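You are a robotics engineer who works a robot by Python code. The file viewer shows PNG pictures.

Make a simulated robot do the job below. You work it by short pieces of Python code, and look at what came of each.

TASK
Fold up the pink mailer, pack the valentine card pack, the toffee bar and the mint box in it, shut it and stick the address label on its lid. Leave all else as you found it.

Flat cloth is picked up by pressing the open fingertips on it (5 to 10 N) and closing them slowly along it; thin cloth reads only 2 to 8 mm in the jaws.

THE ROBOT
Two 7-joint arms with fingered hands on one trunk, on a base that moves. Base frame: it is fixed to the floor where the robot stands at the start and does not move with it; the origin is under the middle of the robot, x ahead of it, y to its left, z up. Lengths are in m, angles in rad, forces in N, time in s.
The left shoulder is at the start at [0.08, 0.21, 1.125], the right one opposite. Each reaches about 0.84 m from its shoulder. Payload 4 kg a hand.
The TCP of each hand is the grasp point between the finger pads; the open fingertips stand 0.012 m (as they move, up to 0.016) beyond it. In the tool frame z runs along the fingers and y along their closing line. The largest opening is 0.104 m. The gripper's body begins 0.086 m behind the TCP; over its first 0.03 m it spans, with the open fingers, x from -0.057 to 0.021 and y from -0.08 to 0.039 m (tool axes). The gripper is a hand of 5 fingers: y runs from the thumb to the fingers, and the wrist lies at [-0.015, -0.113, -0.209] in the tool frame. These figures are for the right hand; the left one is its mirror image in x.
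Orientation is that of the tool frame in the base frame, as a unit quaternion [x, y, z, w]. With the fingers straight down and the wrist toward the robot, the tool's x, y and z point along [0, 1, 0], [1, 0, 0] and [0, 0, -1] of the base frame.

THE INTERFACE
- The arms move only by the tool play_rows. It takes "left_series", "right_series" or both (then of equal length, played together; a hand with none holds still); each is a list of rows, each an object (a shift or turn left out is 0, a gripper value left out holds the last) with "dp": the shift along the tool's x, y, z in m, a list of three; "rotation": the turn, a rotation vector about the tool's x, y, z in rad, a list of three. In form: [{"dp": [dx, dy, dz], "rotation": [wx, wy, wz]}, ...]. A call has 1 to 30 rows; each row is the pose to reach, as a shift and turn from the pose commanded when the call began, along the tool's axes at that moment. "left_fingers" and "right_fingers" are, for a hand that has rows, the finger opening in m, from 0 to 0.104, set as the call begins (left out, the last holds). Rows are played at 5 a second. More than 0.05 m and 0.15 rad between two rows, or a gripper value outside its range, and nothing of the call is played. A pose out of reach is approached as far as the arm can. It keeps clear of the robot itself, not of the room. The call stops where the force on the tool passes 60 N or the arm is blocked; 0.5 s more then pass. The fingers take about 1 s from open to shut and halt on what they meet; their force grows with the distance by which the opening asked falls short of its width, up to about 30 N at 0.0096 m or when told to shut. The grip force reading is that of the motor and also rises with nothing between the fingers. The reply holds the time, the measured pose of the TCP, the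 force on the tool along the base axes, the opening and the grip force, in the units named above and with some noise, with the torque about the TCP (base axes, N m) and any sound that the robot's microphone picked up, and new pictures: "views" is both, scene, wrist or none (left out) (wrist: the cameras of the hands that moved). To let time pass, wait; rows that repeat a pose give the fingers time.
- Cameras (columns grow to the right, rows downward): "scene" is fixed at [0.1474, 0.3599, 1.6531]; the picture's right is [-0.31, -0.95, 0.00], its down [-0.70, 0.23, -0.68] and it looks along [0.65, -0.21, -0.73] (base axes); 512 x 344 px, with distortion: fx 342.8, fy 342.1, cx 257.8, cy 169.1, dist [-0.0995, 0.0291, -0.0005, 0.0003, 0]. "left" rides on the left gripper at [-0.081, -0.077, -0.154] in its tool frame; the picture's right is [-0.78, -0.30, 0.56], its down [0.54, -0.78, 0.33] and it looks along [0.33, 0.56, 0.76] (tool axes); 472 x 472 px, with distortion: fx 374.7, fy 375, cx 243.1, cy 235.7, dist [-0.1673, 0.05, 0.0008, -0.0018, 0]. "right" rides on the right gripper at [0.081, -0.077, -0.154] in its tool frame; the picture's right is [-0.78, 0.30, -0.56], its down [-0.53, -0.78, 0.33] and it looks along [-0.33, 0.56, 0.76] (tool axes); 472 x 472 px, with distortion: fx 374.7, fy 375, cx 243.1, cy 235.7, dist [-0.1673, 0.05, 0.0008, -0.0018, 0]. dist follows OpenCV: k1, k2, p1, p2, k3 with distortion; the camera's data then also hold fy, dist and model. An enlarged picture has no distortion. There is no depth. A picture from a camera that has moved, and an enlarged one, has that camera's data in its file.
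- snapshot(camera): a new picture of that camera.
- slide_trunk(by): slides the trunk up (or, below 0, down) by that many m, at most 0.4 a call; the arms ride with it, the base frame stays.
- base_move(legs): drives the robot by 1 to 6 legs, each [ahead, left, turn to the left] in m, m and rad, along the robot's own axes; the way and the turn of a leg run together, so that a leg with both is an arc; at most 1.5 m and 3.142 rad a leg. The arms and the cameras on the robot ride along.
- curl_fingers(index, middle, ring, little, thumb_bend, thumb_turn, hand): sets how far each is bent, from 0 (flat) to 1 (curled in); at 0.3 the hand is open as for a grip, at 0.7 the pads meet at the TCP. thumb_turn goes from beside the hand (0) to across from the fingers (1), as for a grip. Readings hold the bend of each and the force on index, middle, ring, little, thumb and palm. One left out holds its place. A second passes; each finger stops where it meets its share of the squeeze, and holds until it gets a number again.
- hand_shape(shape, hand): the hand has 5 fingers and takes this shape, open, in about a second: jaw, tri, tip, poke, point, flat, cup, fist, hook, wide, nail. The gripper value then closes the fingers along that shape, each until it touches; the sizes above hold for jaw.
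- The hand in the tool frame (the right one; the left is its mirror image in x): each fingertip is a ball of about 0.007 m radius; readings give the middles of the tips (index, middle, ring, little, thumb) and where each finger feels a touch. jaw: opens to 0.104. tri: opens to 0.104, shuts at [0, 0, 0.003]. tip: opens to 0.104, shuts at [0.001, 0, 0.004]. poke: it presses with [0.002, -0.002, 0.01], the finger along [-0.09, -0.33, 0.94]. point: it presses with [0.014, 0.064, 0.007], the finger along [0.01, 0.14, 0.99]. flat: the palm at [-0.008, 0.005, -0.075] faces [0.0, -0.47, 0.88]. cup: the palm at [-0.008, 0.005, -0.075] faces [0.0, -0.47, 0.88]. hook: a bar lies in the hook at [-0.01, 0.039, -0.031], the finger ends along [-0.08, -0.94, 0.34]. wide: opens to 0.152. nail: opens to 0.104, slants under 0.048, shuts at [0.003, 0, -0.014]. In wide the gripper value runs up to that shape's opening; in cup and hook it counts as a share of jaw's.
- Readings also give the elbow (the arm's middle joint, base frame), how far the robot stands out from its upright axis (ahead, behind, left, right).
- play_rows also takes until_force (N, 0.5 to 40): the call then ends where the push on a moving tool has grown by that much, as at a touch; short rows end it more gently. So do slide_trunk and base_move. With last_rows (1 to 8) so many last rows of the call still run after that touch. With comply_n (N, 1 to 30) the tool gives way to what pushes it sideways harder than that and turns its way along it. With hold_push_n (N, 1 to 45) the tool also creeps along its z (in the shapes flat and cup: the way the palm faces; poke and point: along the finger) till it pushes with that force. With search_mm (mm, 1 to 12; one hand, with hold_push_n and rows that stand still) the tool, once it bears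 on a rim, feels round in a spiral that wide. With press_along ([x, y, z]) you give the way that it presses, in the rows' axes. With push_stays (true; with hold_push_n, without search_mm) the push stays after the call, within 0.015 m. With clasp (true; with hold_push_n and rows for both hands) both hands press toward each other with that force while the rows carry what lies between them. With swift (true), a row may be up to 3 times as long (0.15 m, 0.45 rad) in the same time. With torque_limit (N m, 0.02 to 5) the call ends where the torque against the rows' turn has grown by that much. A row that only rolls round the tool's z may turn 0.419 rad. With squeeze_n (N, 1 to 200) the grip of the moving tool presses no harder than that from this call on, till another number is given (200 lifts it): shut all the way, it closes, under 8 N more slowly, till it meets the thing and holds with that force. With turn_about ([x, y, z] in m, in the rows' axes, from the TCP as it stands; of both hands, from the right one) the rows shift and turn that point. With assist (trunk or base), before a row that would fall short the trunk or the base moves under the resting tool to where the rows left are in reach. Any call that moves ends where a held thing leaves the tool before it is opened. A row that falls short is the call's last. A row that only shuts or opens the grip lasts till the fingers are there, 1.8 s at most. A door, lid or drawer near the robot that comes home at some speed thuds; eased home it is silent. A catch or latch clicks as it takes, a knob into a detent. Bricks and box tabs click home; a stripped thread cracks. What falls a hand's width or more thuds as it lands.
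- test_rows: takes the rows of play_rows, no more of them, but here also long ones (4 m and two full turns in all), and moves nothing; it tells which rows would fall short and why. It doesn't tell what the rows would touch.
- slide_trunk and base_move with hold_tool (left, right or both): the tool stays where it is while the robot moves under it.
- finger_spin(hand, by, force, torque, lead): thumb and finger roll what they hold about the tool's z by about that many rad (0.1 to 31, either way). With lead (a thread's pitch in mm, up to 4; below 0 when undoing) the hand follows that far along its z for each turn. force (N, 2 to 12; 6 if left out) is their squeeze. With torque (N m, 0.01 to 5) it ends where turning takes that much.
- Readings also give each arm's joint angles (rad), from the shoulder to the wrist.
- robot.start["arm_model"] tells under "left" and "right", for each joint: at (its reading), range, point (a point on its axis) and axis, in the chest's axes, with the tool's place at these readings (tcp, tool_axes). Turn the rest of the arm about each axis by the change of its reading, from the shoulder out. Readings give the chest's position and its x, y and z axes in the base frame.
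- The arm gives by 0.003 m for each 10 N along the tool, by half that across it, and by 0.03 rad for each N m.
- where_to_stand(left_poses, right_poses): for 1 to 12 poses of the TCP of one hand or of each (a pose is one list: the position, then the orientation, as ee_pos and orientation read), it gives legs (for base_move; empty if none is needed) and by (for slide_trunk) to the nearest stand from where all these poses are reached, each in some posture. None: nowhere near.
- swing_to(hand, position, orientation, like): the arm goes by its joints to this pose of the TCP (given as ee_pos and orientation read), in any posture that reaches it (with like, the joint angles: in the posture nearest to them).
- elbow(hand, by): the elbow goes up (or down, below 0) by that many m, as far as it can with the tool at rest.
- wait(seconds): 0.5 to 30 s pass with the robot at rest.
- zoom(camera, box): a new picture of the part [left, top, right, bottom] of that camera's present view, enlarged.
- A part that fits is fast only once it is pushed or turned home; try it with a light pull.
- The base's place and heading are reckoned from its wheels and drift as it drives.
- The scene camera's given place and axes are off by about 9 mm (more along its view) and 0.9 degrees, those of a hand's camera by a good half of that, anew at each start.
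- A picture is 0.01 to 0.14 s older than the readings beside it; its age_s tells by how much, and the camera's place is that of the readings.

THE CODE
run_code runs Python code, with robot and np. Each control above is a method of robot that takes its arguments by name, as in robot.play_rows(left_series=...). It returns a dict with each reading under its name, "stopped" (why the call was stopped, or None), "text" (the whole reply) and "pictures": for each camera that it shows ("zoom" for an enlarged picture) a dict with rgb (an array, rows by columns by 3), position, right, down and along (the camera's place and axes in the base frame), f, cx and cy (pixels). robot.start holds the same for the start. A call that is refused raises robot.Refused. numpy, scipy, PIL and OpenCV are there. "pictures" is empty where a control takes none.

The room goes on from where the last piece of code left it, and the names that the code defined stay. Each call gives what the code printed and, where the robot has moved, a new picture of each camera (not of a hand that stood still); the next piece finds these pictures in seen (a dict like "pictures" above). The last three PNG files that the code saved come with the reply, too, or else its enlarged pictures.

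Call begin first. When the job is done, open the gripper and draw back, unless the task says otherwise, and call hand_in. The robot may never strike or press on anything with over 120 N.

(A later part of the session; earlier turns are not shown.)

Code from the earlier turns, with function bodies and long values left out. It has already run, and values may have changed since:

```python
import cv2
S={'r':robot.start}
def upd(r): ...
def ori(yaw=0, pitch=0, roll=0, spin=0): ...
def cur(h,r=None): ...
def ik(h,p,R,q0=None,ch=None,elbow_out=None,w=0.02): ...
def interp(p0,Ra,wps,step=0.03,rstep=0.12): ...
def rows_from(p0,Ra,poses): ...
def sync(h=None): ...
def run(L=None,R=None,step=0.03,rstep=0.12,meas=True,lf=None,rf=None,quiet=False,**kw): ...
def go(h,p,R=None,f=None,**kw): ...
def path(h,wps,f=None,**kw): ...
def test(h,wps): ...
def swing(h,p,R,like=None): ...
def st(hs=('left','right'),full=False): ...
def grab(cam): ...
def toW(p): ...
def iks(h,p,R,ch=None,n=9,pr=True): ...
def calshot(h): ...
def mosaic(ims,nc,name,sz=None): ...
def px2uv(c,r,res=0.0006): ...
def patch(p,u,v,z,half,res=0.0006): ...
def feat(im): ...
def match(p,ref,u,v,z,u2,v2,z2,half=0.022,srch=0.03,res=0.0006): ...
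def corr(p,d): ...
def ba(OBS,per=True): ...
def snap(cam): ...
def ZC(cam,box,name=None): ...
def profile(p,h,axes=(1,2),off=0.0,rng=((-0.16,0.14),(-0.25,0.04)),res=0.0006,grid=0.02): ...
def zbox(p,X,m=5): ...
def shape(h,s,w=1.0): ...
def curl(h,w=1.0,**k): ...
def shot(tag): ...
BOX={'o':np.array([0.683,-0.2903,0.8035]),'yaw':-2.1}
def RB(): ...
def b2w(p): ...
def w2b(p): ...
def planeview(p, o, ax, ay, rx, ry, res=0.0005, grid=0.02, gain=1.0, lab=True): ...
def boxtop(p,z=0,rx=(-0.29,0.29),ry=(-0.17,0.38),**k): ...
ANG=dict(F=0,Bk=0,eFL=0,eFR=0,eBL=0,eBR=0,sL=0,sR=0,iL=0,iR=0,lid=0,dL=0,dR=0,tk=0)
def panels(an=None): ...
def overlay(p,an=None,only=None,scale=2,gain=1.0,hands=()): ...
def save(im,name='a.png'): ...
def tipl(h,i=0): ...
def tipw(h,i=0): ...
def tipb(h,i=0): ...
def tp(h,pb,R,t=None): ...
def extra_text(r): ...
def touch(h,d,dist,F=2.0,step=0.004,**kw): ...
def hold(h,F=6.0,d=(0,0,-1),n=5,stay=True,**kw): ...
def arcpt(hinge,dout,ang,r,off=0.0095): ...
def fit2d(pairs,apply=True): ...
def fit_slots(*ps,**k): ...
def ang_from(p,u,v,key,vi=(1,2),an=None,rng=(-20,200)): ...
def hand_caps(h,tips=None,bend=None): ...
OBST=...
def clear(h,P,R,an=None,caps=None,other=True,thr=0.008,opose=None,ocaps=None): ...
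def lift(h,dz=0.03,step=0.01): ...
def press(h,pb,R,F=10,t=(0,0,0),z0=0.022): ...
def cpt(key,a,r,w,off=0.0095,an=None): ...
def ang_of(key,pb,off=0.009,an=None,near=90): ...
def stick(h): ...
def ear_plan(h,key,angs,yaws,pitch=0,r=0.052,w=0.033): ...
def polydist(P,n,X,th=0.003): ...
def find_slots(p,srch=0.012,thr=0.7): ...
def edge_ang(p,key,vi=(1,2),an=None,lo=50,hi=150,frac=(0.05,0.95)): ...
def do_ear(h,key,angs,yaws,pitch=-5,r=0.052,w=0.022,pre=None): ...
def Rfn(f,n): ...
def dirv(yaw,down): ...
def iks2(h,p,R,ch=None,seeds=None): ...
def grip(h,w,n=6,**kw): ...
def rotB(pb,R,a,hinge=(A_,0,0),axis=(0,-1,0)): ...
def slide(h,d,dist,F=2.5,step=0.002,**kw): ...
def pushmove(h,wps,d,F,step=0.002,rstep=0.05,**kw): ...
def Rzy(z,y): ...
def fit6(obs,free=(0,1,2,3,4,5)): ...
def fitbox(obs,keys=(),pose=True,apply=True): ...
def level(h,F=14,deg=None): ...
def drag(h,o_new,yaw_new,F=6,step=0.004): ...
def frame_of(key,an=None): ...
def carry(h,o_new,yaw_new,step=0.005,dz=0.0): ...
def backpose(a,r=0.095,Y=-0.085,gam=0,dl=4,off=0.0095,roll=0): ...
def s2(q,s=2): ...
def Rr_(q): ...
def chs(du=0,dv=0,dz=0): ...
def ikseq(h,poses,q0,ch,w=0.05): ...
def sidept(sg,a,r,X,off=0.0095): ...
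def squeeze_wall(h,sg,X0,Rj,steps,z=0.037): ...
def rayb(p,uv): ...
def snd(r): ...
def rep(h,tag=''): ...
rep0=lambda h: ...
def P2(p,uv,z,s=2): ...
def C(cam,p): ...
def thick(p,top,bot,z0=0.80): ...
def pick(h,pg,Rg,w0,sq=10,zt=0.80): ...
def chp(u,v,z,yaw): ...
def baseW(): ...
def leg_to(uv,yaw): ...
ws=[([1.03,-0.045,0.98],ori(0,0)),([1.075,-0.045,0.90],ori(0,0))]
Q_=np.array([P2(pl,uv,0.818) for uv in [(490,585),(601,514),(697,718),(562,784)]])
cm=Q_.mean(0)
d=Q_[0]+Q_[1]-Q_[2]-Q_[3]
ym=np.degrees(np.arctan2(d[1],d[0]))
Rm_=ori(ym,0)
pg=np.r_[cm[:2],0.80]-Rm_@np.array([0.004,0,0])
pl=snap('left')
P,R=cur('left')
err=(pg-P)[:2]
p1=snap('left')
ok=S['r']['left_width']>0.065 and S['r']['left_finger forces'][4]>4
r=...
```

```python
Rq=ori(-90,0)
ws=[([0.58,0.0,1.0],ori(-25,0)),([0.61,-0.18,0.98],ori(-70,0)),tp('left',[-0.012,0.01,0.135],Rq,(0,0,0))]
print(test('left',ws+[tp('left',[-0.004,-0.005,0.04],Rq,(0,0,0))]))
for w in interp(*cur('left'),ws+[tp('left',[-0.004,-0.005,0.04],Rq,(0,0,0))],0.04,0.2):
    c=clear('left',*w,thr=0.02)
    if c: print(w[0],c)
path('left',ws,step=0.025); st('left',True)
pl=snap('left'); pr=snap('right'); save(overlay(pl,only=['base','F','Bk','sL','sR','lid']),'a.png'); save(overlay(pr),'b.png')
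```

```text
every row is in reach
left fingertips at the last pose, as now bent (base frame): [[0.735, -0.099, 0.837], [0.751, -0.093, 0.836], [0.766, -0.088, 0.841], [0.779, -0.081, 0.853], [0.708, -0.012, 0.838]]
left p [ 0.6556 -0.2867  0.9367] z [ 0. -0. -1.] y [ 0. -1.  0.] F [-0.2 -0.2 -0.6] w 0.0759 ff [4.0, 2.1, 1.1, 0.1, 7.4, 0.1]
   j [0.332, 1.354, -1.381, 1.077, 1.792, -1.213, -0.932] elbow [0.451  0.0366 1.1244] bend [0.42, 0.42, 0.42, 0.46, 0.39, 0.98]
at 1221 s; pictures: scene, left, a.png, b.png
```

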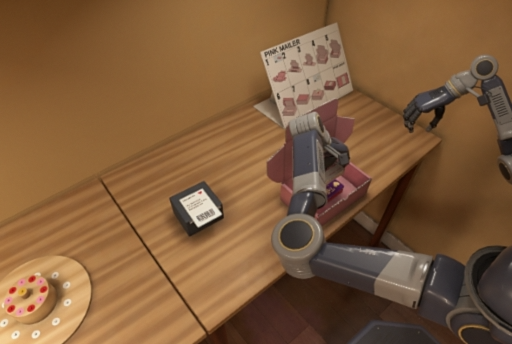

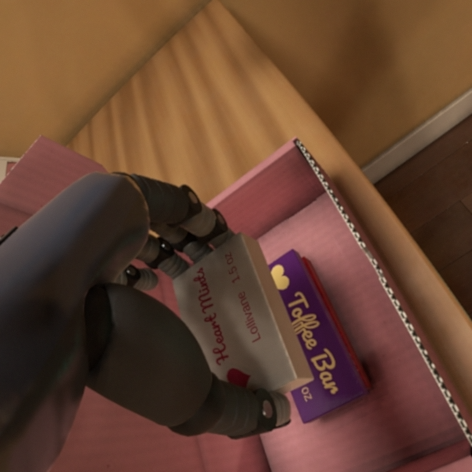

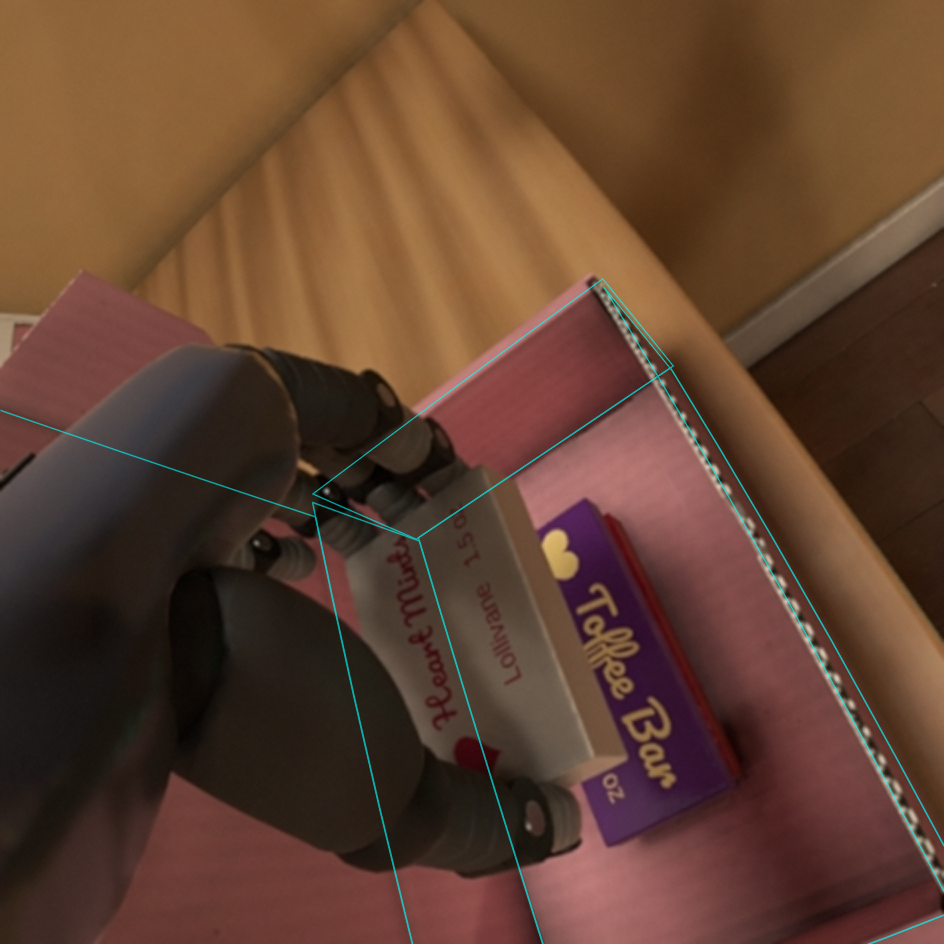

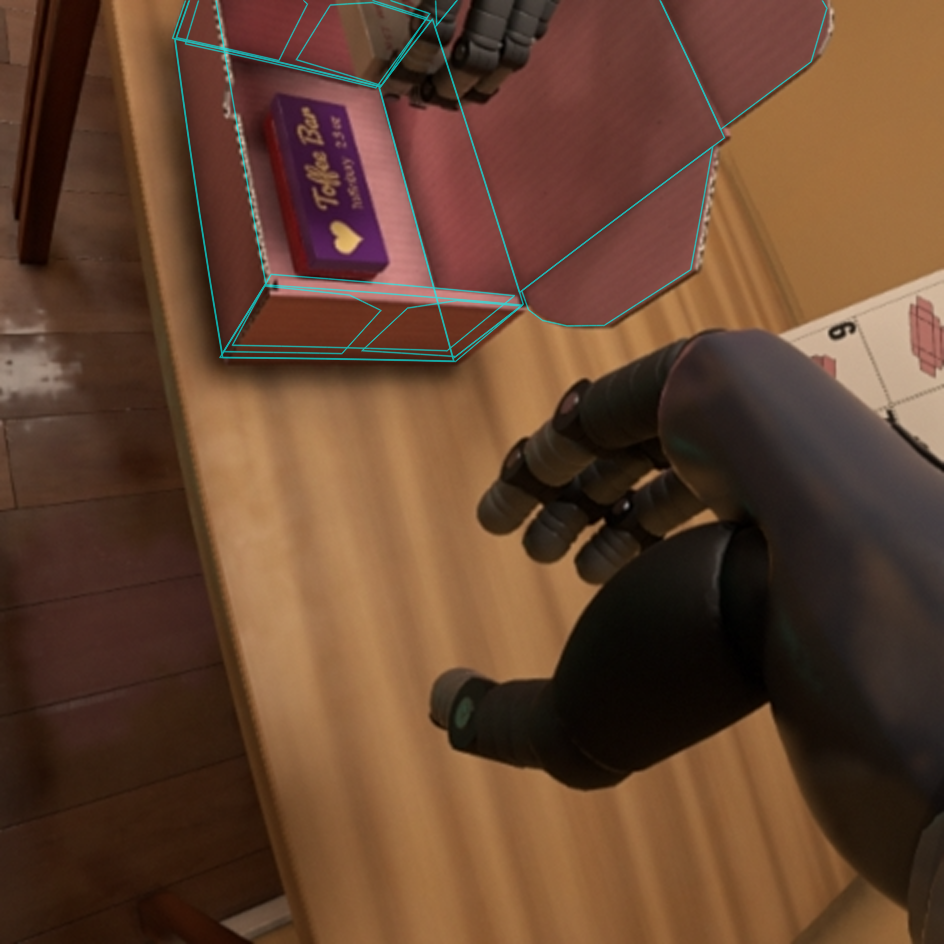

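```python
Q_=np.array([P2(pl,uv,0.828) for uv in [(586,498),(727,780),(606,844)]]); stc=(Q_[0]+Q_[2])/2; print(w2b(Q_),w2b(stc))
BOX['o']=BOX['o']+[0.001,-0.002,0]
tgt=np.r_[stc[:2]-(Rq@np.array([0.004,-0.001,0]))[:2],0.852]
path('left',[(tgt+[0,0,0.04],Rq),(tgt,Rq)],step=0.012); st('left')
r=go('left',tgt-[0,0,0.014],Rq,step=0.003,until_force=2.5,quiet=True); st('left'); print(r['stopped'])
r=grip('left',0.098,n=5,squeeze_n=200); st('left')
lift('left',0.07,step=0.012)
run(L=[([0.625,-0.16,0.975],ori(-70,0))],R=[([0.625,-0.46,0.975],ori(70,0))],step=0.02,lf=0.06,rf=0.06)
pl=snap('left'); pr=snap('right'); save(overlay(pl),'a.png'); save(overlay(pr),'b.png')
```

```text
[[-0.0218 -0.0677  0.0265]
 [-0.0264  0.0536  0.0265]
 [ 0.0233  0.0566  0.0265]] [ 0.0007 -0.0056  0.0265]
left p [ 0.663  -0.3042  0.851 ] z [-0.  0. -1.] y [-0.01 -1.   -0.  ] F [ 0.7 -0.8  0.7] w 0.0768 ff [3.9, 2.2, 1.0, 0.0, 7.2, 0.0]
left p [ 0.6649 -0.3059  0.8419] z [-0.  0. -1.] y [ 0. -1. -0.] F [ 0.   0.4 -0.8] w 0.0768 ff [4.0, 2.3, 1.1, 0.1, 7.4, 0.0]
stopped in row 5 (left hand): the force on the tool changed by as much as was asked; the commanded pose now lies on the row's line, as far along as the tool got
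left p [ 0.6648 -0.3058  0.8417] z [-0.  0. -1.] y [ 0. -1. -0.] F [ 0.8  0.2 -0.3] w 0.0988 ff [0.0, 0.1, 0.1, 0.0, 0.1, 0.0]
at 1230 s; pictures: scene, right, left, a.png, b.png
```

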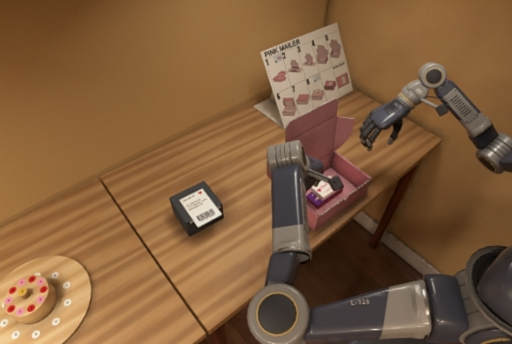

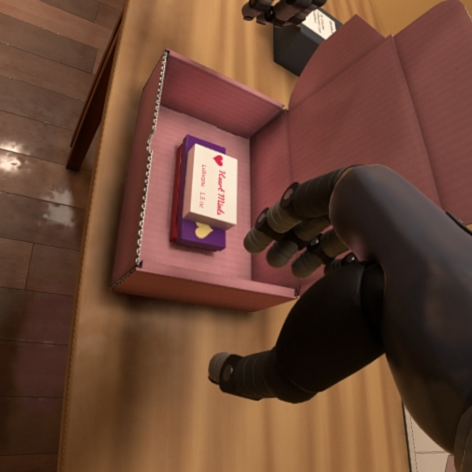

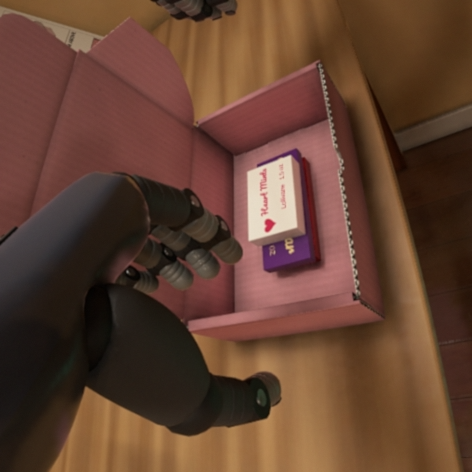

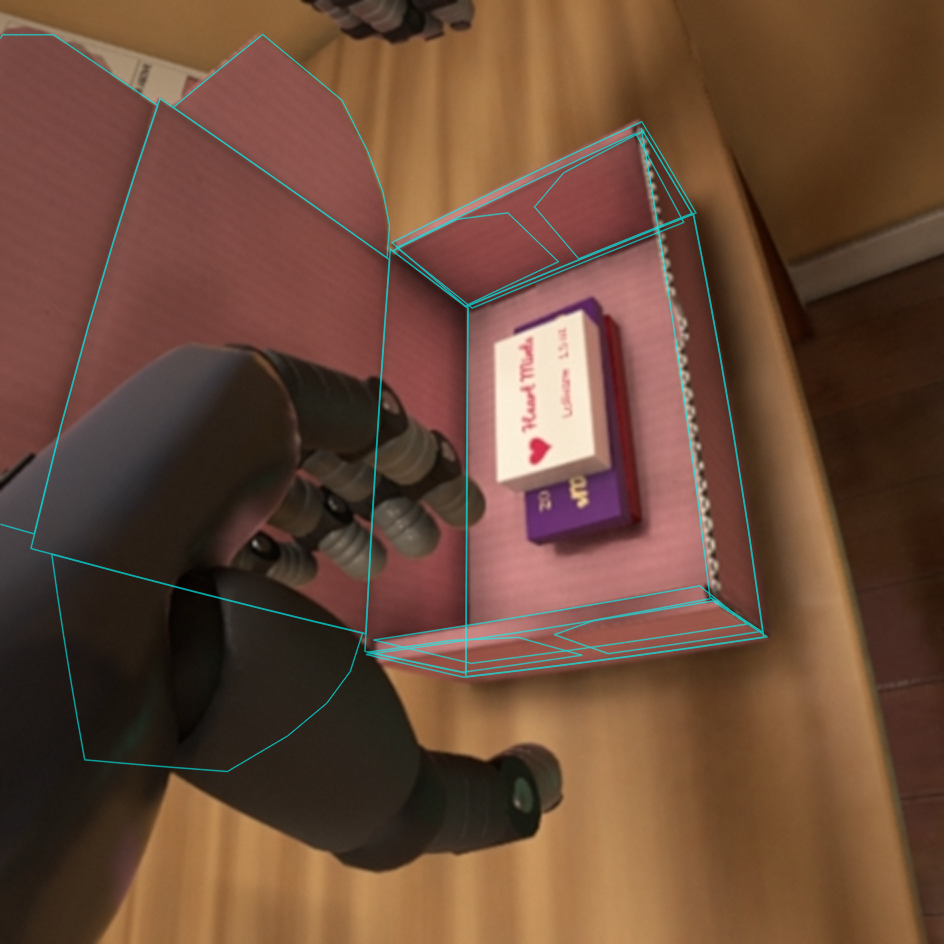

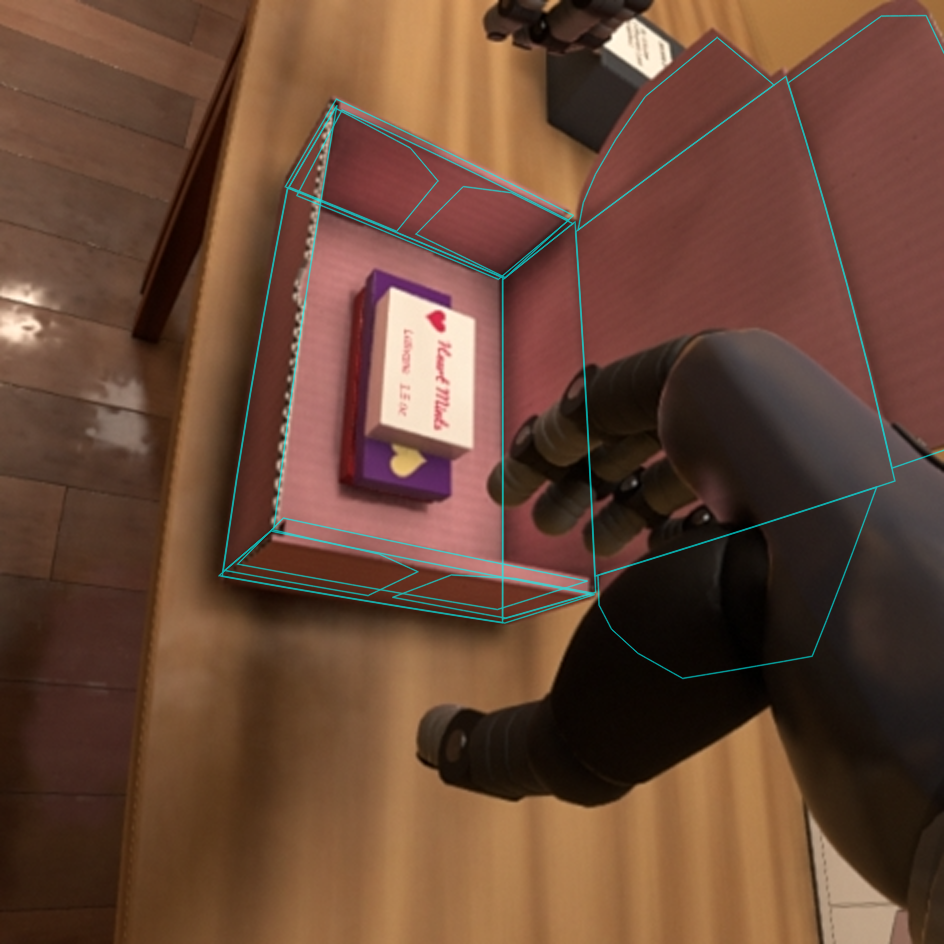

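```python
OBST.pop('cards',None)
fitbox([(pl,(767,634),2,('sL',3)),(pl,(466,680),2,('sL',0)),(pr,(222,579),2,('sR',3)),(pr,(504,626),2,('sR',0)),(pr,(785,70),2,('lid',1)),(pl,(159,98),2,('lid',2)),(pl,(263,34),2,('dR',5)),(pr,(714,30),2,('dL',5))],keys=('lid','dR','dL'))
print(ANG,BOX)
SHUT={'right':[[0.006,0.0085,0.004],[-0.011,0.0085,0.004],[-0.027,0.009,0],[-0.042,0.011,-0.012],[0,-0.0095,0.003]]}
SHUT['left']=[[-x,y,z] for x,y,z in SHUT['right']]
capsS={h:hand_caps(h,SHUT[h],[0.69]*4+[0.69,1]) for h in SHUT}
lid0=ANG['lid']
def tkpose(th,pit,lid=None,Y=-0.035,r=0.046):
    an={'lid':lid0 if lid is None else lid}
    p=cpt('tk',th,r,0.102-Y,off=0.0,an=an)
    return tp('right',p,ori(0,pit),(0,0,0.003)),{**an,'tk':th}
spec=[(0,15,lid0),(15,30,lid0),(30,43,lid0),(45,54,lid0),(60,62,lid0-1),(75,67,lid0-2),(90,70,lid0-4),(105,72,lid0-5)]
hl=tp('left',[-0.015,0.114,0.052],ori(-90,0),(0,0,0))
poses=[]
for th,pit,ld in spec:
    w,an=tkpose(th,pit,ld); poses.append(w)
    print(th,w2b(w[0]),[c for c in clear('right',*w,an=an,caps=capsS['right'],thr=0.015,opose=hl,ocaps=capsS['left']) if not (c[0]=='tk' and c[1][-1]=='3')])
for dz in (0,0.06):
    print(dz); ikseq('right',poses[::2]+poses[-1:],[0.9,0.9,-1.0,1.6,1.0,-1.3,0.3],chs(0,0,dz))
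```

```text
o [ 0.6694 -0.3007  0.8015] yaw 0.6 {'lid': -0.4, 'dR': 22.8, 'dL': 1.1} res [ 0.5 -0.2 -0.9 -1.2 -0.2 -0.6  1.3 -2.1 -1.3  1.2  0.2  0.2  0.1  0.2 -1.   1.2]
{'F': 89.97699896622922, 'Bk': 86.48591811023695, 'eFL': 90, 'eFR': 90, 'eBL': 90, 'eBR': 90, 'sL': 90, 'sR': 90, 'iL': 180, 'iR': 180, 'lid': -0.40021107066985595, 'dL': 1.0623550383717721, 'dR': 22.75228496275804, 'tk': 0} {'o': array([ 0.6694, -0.3007,  0.8015]), 'yaw': np.float64(0.5655296501957591)}
0 [ 0.0934 -0.035   0.2693] [('tk', 'index2', 0), ('tk', 'little2', 12), ('tk', 'middle2', 0), ('tk', 'ring2', 0), ('tk', 'thumb2', 14)]
15 [ 0.0807 -0.035   0.2683] [('tk', 'index2', 0), ('tk', 'little2', 12), ('tk', 'middle2', 0), ('tk', 'ring2', 0), ('tk', 'thumb2', 14)]
30 [ 0.0688 -0.035   0.264 ] [('tk', 'index2', 1), ('tk', 'little2', 13), ('tk', 'middle2', 1), ('tk', 'ring2', 1), ('tk', 'thumb2', 14)]
45 [ 0.0584 -0.035   0.257 ] [('tk', 'index2', 2), ('tk', 'little2', 14), ('tk', 'middle2', 2), ('tk', 'ring2', 2), ('tk', 'thumb2', 13)]
60 [ 0.0533 -0.035   0.2481] [('tk', 'index2', 4), ('tk', 'middle2', 4), ('tk', 'ring2', 4), ('tk', 'thumb2', 11)]
75 [ 0.0505 -0.035   0.2377] [('tk', 'index2', 7), ('tk', 'middle2', 7), ('tk', 'ring2', 7), ('tk', 'thumb2', 9)]
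90 [ 0.053  -0.035   0.2268] [('tk', 'index2', 9), ('tk', 'middle2', 9), ('tk', 'ring2', 10), ('tk', 'thumb2', 5)]
105 [ 0.0554 -0.035   0.2151] [('tk', 'index2', 11), ('tk', 'middle2', 11), ('tk', 'ring2', 13), ('tk', 'thumb2', 1)]
0
   [ 0.25  1.33 -1.06  1.36  0.49 -1.41  0.85] elbow [ 0.46 -0.58  1.11] err 0.000 0.000
   [ 0.42  1.06 -1.3   1.72 -0.18 -1.23  1.17] elbow [ 0.41 -0.62  1.04] err 0.000 0.000
   [ 0.52  0.92 -1.57  1.71 -0.78 -1.14  1.55] elbow [ 0.38 -0.63  1.01] err 0.000 0.000
   [ 0.53  0.88 -1.69  1.6  -1.06 -1.17  1.79] elbow [ 0.37 -0.63  1.  ] err 0.000 0.000
   [ 0.52  0.86 -1.72  1.54 -1.13 -1.18  1.87] elbow [ 0.37 -0.63  1.  ] err 0.000 0.000
0.06
   [ 0.26  1.19 -1.1   1.37  0.37 -1.33  0.87] elbow [ 0.45 -0.58  1.13] err 0.000 0.000
   [ 0.44  0.89 -1.35  1.66 -0.36 -1.12  1.23] elbow [ 0.39 -0.61  1.06] err 0.000 0.000
   [ 0.55  0.79 -1.64  1.59 -0.98 -1.09  1.69] elbow [ 0.36 -0.62  1.04] err 0.000 0.000
   [ 0.53  0.77 -1.74  1.44 -1.22 -1.16  1.94] elbow [ 0.36 -0.62  1.04] err 0.000 0.000
   [ 0.5   0.77 -1.75  1.37 -1.28 -1.19  2.02] elbow [ 0.36 -0.61  1.04] err 0.000 0.000
at 1230 s; pictures: none, as the robot has not moved
```

```python
def chk(h,ws,thr=0.012,skip=(),p0=None,step=0.02,**kw):
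    worst={}
    for w in interp(*(p0 or cur(h)),ws,step,0.12):
        for k,g,d in clear(h,*w,thr=thr,**kw):
            if k in skip: continue
            if d<worst.get((k,g),(999,))[0]: worst[(k,g)]=(d,w2b(w[0]).round(3).tolist())
    for k,v in worst.items(): print('  ',k,v)
    if not worst: print('   path clear')
r=upd(robot.play_rows(left_series=[{'dp':[0,0,0]}]*4,right_series=[{'dp':[0,0,0]}]*4,left_fingers=0.035,right_fingers=0.04))
wl=[tp('left',[-0.015,0.114,0.11],ori(-90,0),(0,0,0)),hl]
chk('left',wl)
w0,_=tkpose(0,15); hover=(w0[0]+RB()@np.array([0.003,0,0.042]),w0[1])
wr=[([0.64,-0.44,1.12],ori(40,5)),(hover[0]+[-0.03,0,0.012],hover[1]),hover,w0]
chk('right',wr); print(test('right',wr+poses))
```

```text
('iL', 'index3') (12, [-0.015, 0.114, 0.071])
   path clear
every row is in reach
right fingertips at the last pose, as now bent (base frame): [[0.803, -0.056, 1.041], [0.809, -0.072, 1.041], [0.812, -0.089, 1.043], [0.806, -0.106, 1.049], [0.788, -0.068, 0.989]]
at 1232 s; pictures: scene, right, left
```

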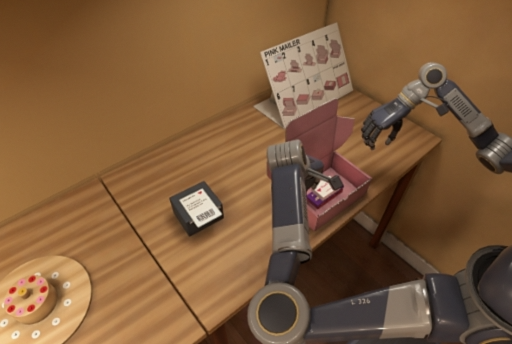

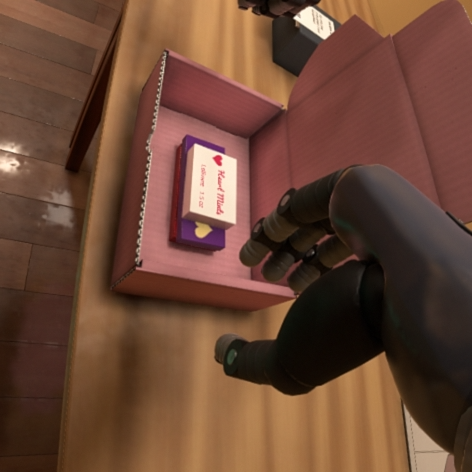

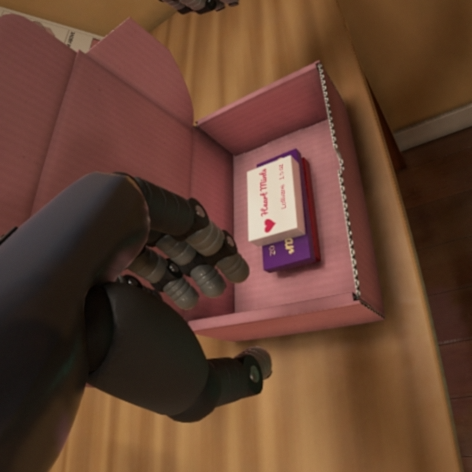

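```python
path('left',wl,step=0.015)
r=grip('left',0.0,n=7,squeeze_n=10); rep('left')
path('right',wr[:3],step=0.025); st('right',True)
p1=snap('right'); save(overlay(p1,only=['tk','lid']),'a.png')
path('right',wr[3:],step=0.008); rep('right')
p1=snap('right'); save(overlay(p1,only=['tk','lid']),'b.png')
```

```text
[-0.0047  0.1062  0.0518] [-0.0147  0.1264  0.0534] [3.5, 4.7, 0.4, 2.9, 10.7, 0.0] 0.0032 [-0.8 -0.   0.4] []
right p [ 0.765  -0.3335  1.1118] z [ 0.26  0.   -0.97] y [0.97 0.02 0.26] F [-1.4 -0.3  0.3] w 0.0404 ff [0.0, 0.0, 0.0, 0.0, 0.0, 0.0]
   j [0.18, 1.361, -0.904, 1.321, 0.454, -1.499, 0.744] elbow [ 0.466  -0.5628  1.1187] bend [0.55, 0.55, 0.54, 0.55, 0.54, 1.0]
 [ 0.1212 -0.0445  0.2709] [ 0.0684 -0.0334  0.2577] [0.1, 0.1, 0.1, 0.1, 0.1, 0.0] 0.0404 [-0.9  0.2  0.2] []
at 1242 s; pictures: scene, right, left, a.png, b.png
```

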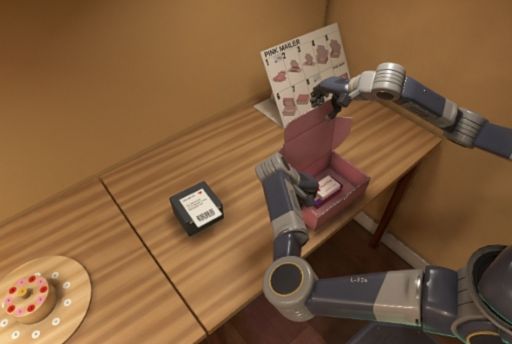

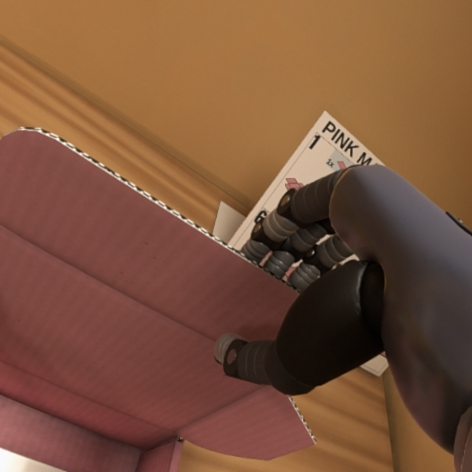

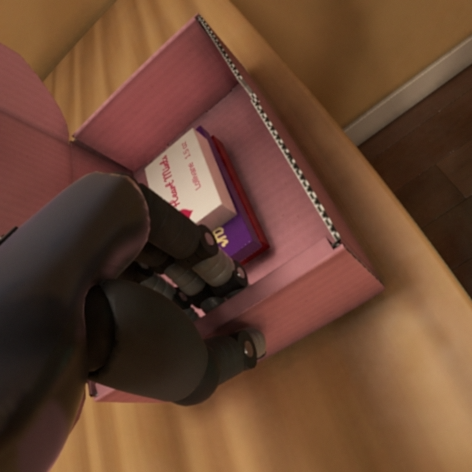

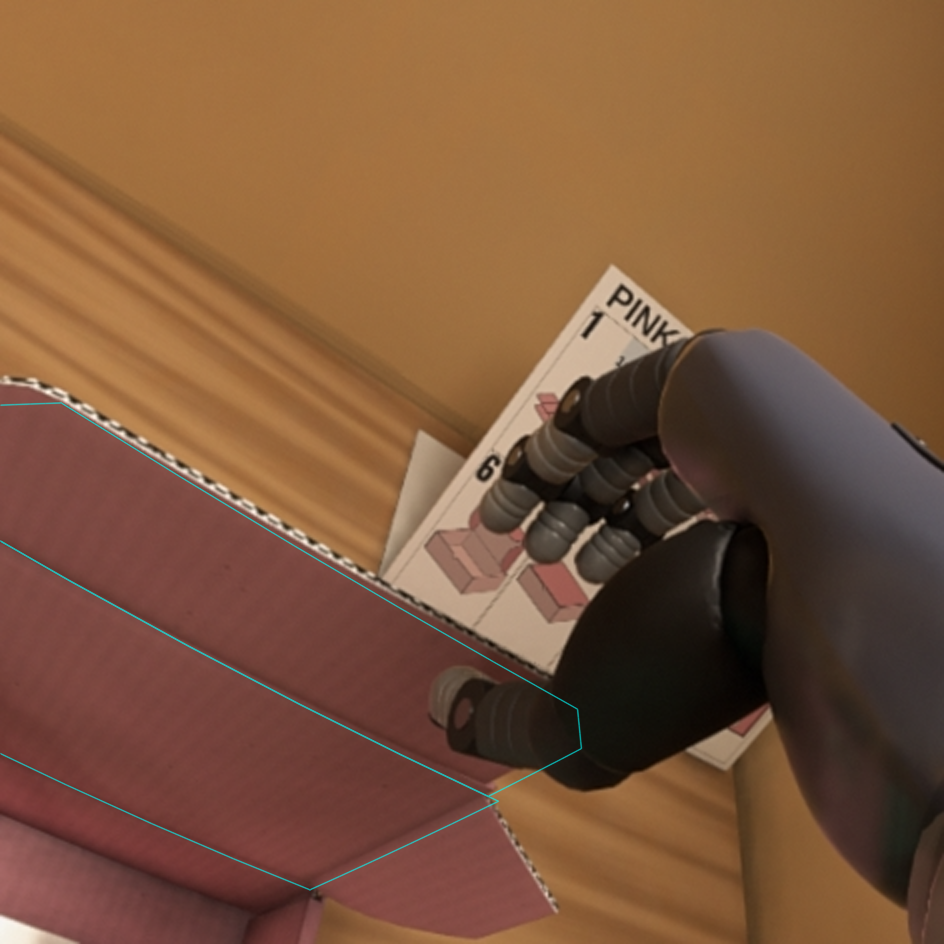

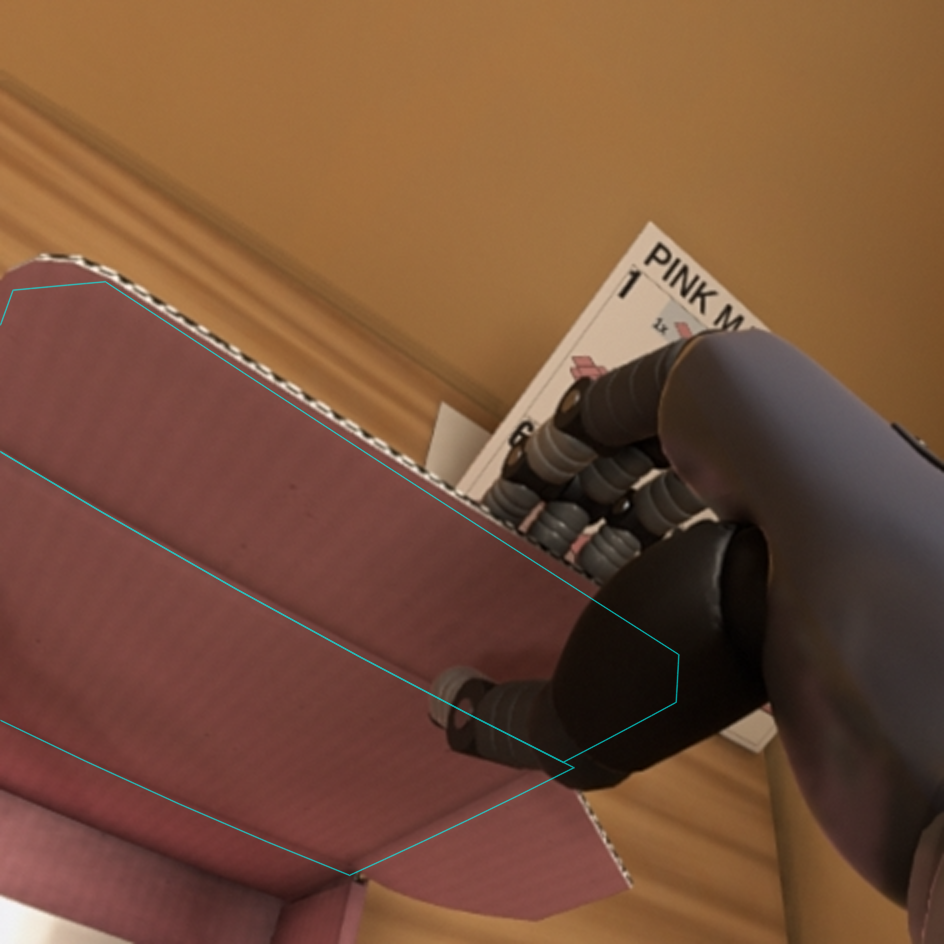

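```python
r=grip('right',0.0,n=7,squeeze_n=15); rep('right')
path('right',poses[1:4],step=0.005,rstep=0.06); rep('right'); rep('left')
p1=snap('right'); save(overlay(p1,an={'tk':45},only=['tk','lid','dR']),'a.png')
zs=ZC('scene',[255,70,385,200]); save(overlay(zs,an={'tk':45},only=['tk','lid','dR','dL']),'b.png')
```

```text
[ 0.0996 -0.0445  0.2656] [ 0.0858 -0.0333  0.2626] [6.0, 3.5, 3.5, 1.1, 14.5, 0.0] 0.0 [-0.1  0.5 -0.7] []
 [ 0.0603 -0.0477  0.263 ] [ 0.0526 -0.0344  0.2527] [6.8, 4.6, 4.6, 1.9, 17.0, 0.0] 0.0 [-1.6  1.5  3.2] []
 [-0.0041  0.1062  0.0512] [-0.0149  0.1269  0.0534] [3.3, 5.1, 1.3, 1.6, 9.9, 0.1] 0.003 [ 1.9 -0.4  0.7] []
at 1248 s; pictures: scene, right, a.png, b.png
```

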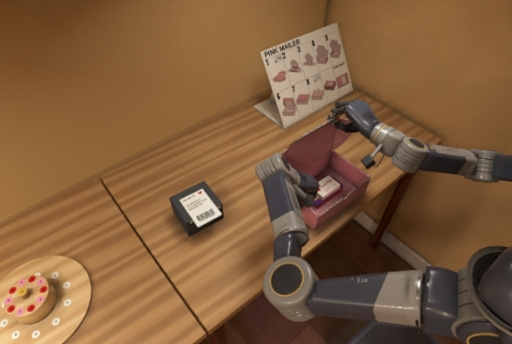

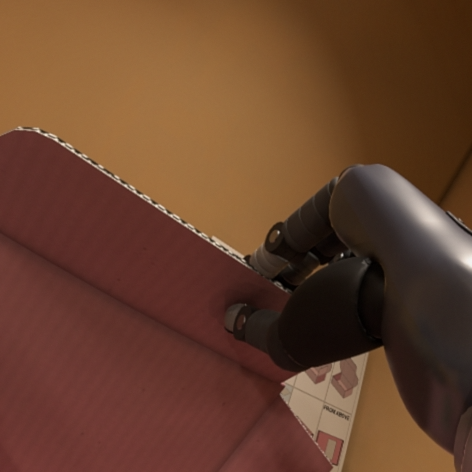

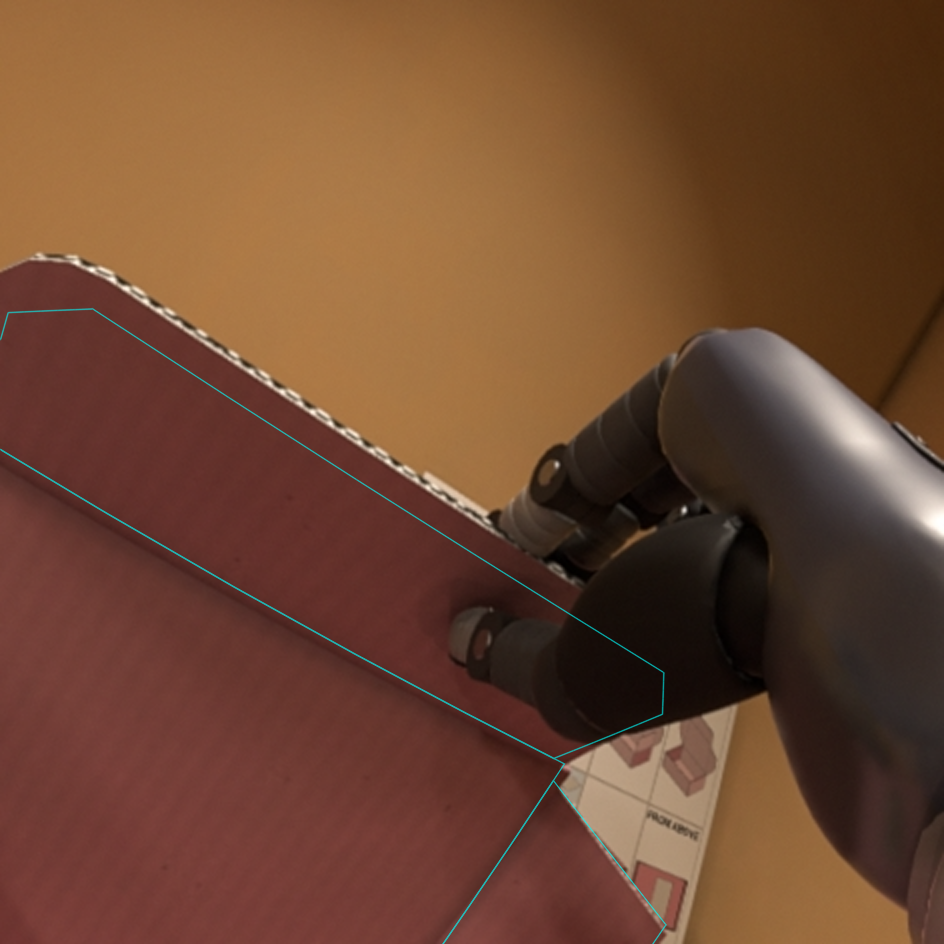

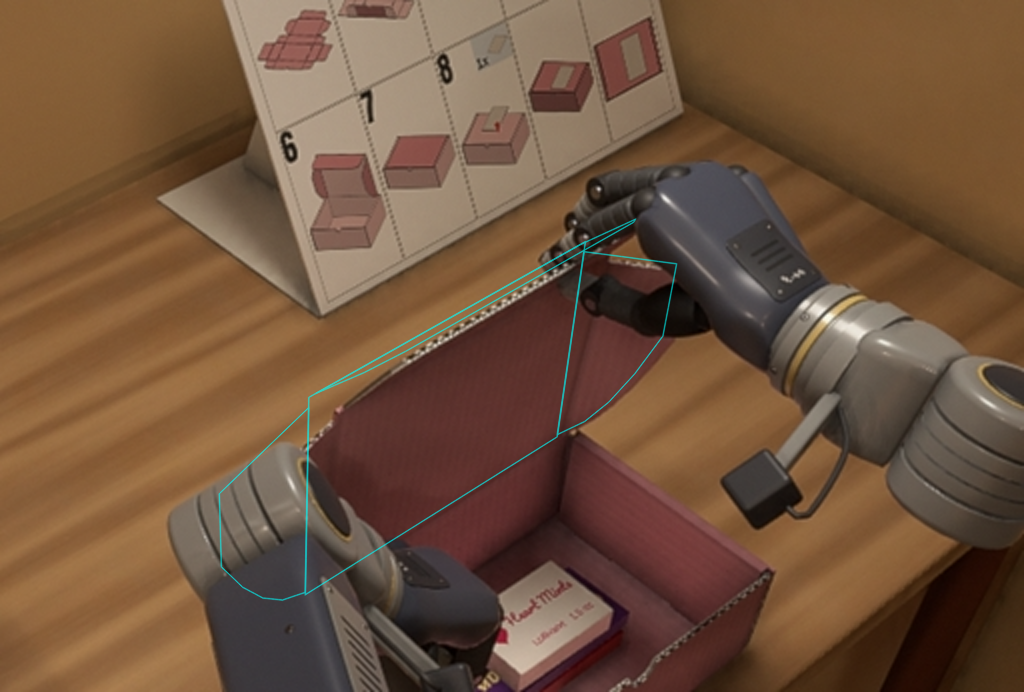

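```python
path('right',poses[4:7],step=0.005,rstep=0.06); rep('right'); rep('left')
p1=snap('right'); save(overlay(p1,an={'tk':90,'lid':lid0-4},only=['tk','lid','dR','dL']),'a.png')
zs=ZC('scene',[255,70,385,200]); save(overlay(zs,an={'tk':90,'lid':lid0-4},only=['tk','lid','dR','dL']),'b.png')
```

```text
[ 0.0556 -0.0458  0.2316] [ 0.0512 -0.0344  0.2187] [9.1, 8.7, 1.9, 0.0, 12.3, 0.1] 0.0 [-1.5 -1.6  7.1] []
 [-0.0041  0.106   0.0512] [-0.0149  0.1267  0.0534] [3.1, 4.8, 1.2, 1.4, 10.2, 0.0] 0.003 [ 1.1 -0.6  0.2] []
at 1250 s; pictures: scene, right, a.png, b.png
```

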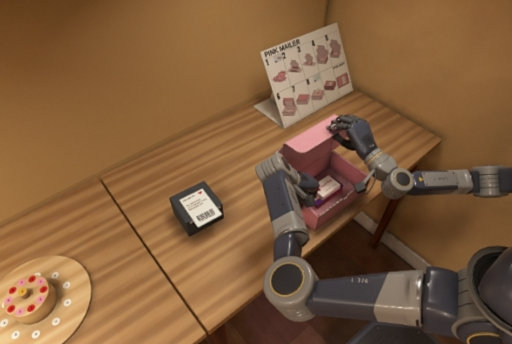

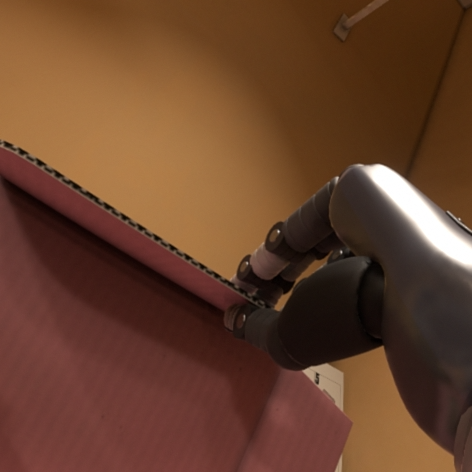

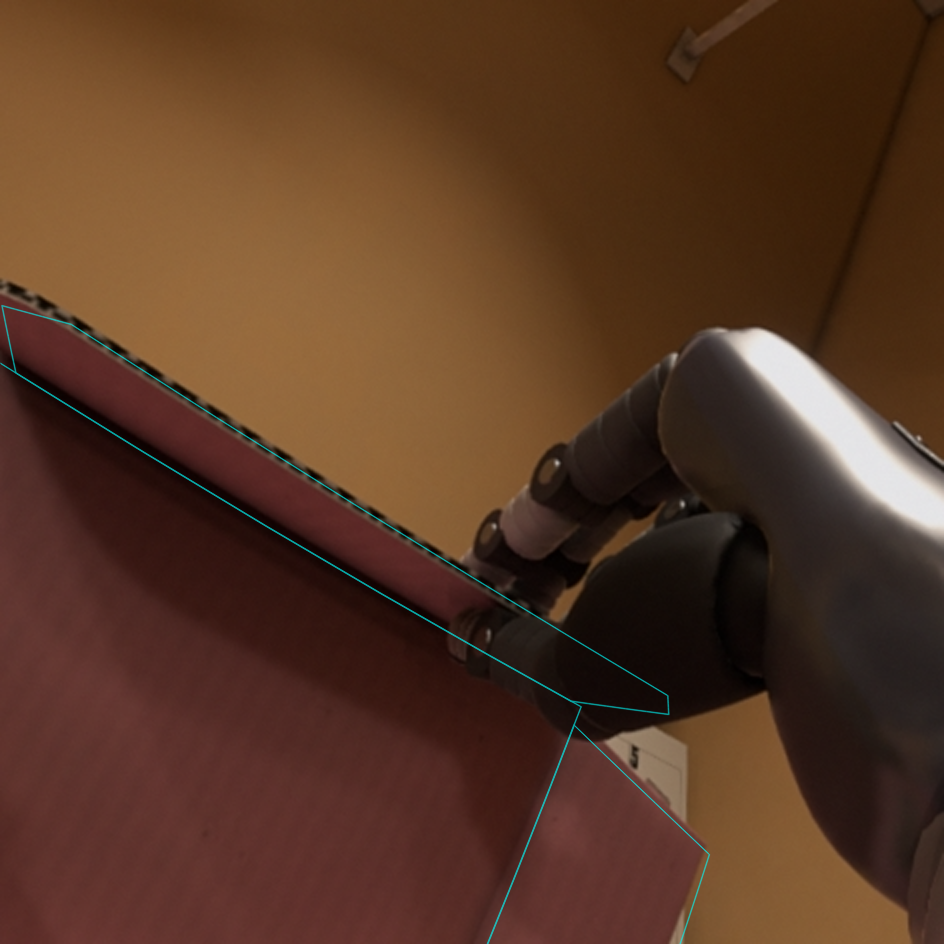

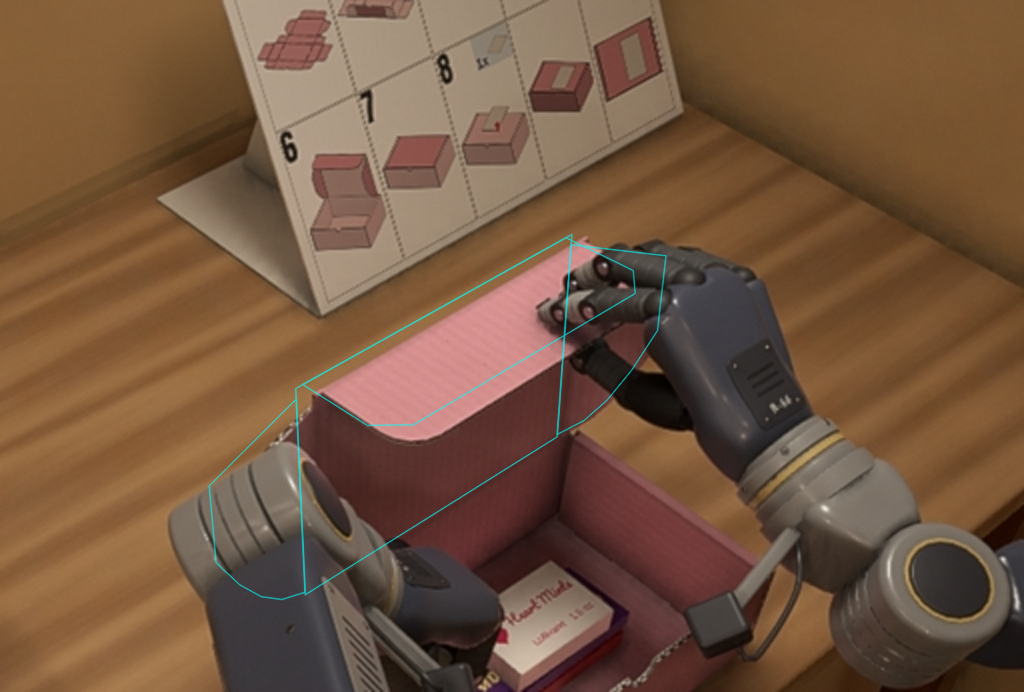

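```python
w,_=tkpose(106,75,lid0-5)
path('right',[w,w],step=0.005,rstep=0.06); rep('right')
p1=snap('right'); save(overlay(p1,an={'tk':106,'lid':lid0-5},only=['tk','lid','dR','dL']),'a.png')
w,_=tkpose(80,70,lid0-1)
path('right',[w],step=0.005,rstep=0.06); rep('right')
r=grip('right',0.035,n=4); rep('right')
P,R=cur('right'); path('right',[(P-R[:,2]*0.06,R)],step=0.012); rep('right')
ANG['tk']=73
pr=snap('right'); save(overlay(pr,only=['tk','lid','dR','dL']),'b.png')
zs=ZC('scene',[255,70,385,200]); save(overlay(zs,only=['tk','lid','dR','dL','sR']),'c.png')
```

```text
[ 0.0594 -0.0504  0.2239] [ 0.0548 -0.0342  0.2081] [14.9, 13.7, 1.9, 0.1, 15.1, 0.1] 0.0 [-0.2  0.1 14.8] []
 [ 0.0542 -0.0452  0.2313] [ 0.0487 -0.034   0.218 ] [10.0, 7.9, 1.0, 0.1, 12.5, 0.1] 0.0 [-0.8 -0.2  6.2] []
 [ 0.0596 -0.0471  0.2549] [ 0.0411 -0.0353  0.2069] [0.0, 0.0, 0.0, 0.0, 0.0, 0.1] 0.0342 [0.1 0.3 0. ] []
 [ 0.0079 -0.0466  0.2659] [-0.0121 -0.0345  0.2186] [0.1, 0.1, 0.1, 0.0, 0.0, 0.1] 0.0342 [ 0.7 -0.6 -0.1] []
at 1258 s; pictures: scene, right, a.png, b.png, c.png
```

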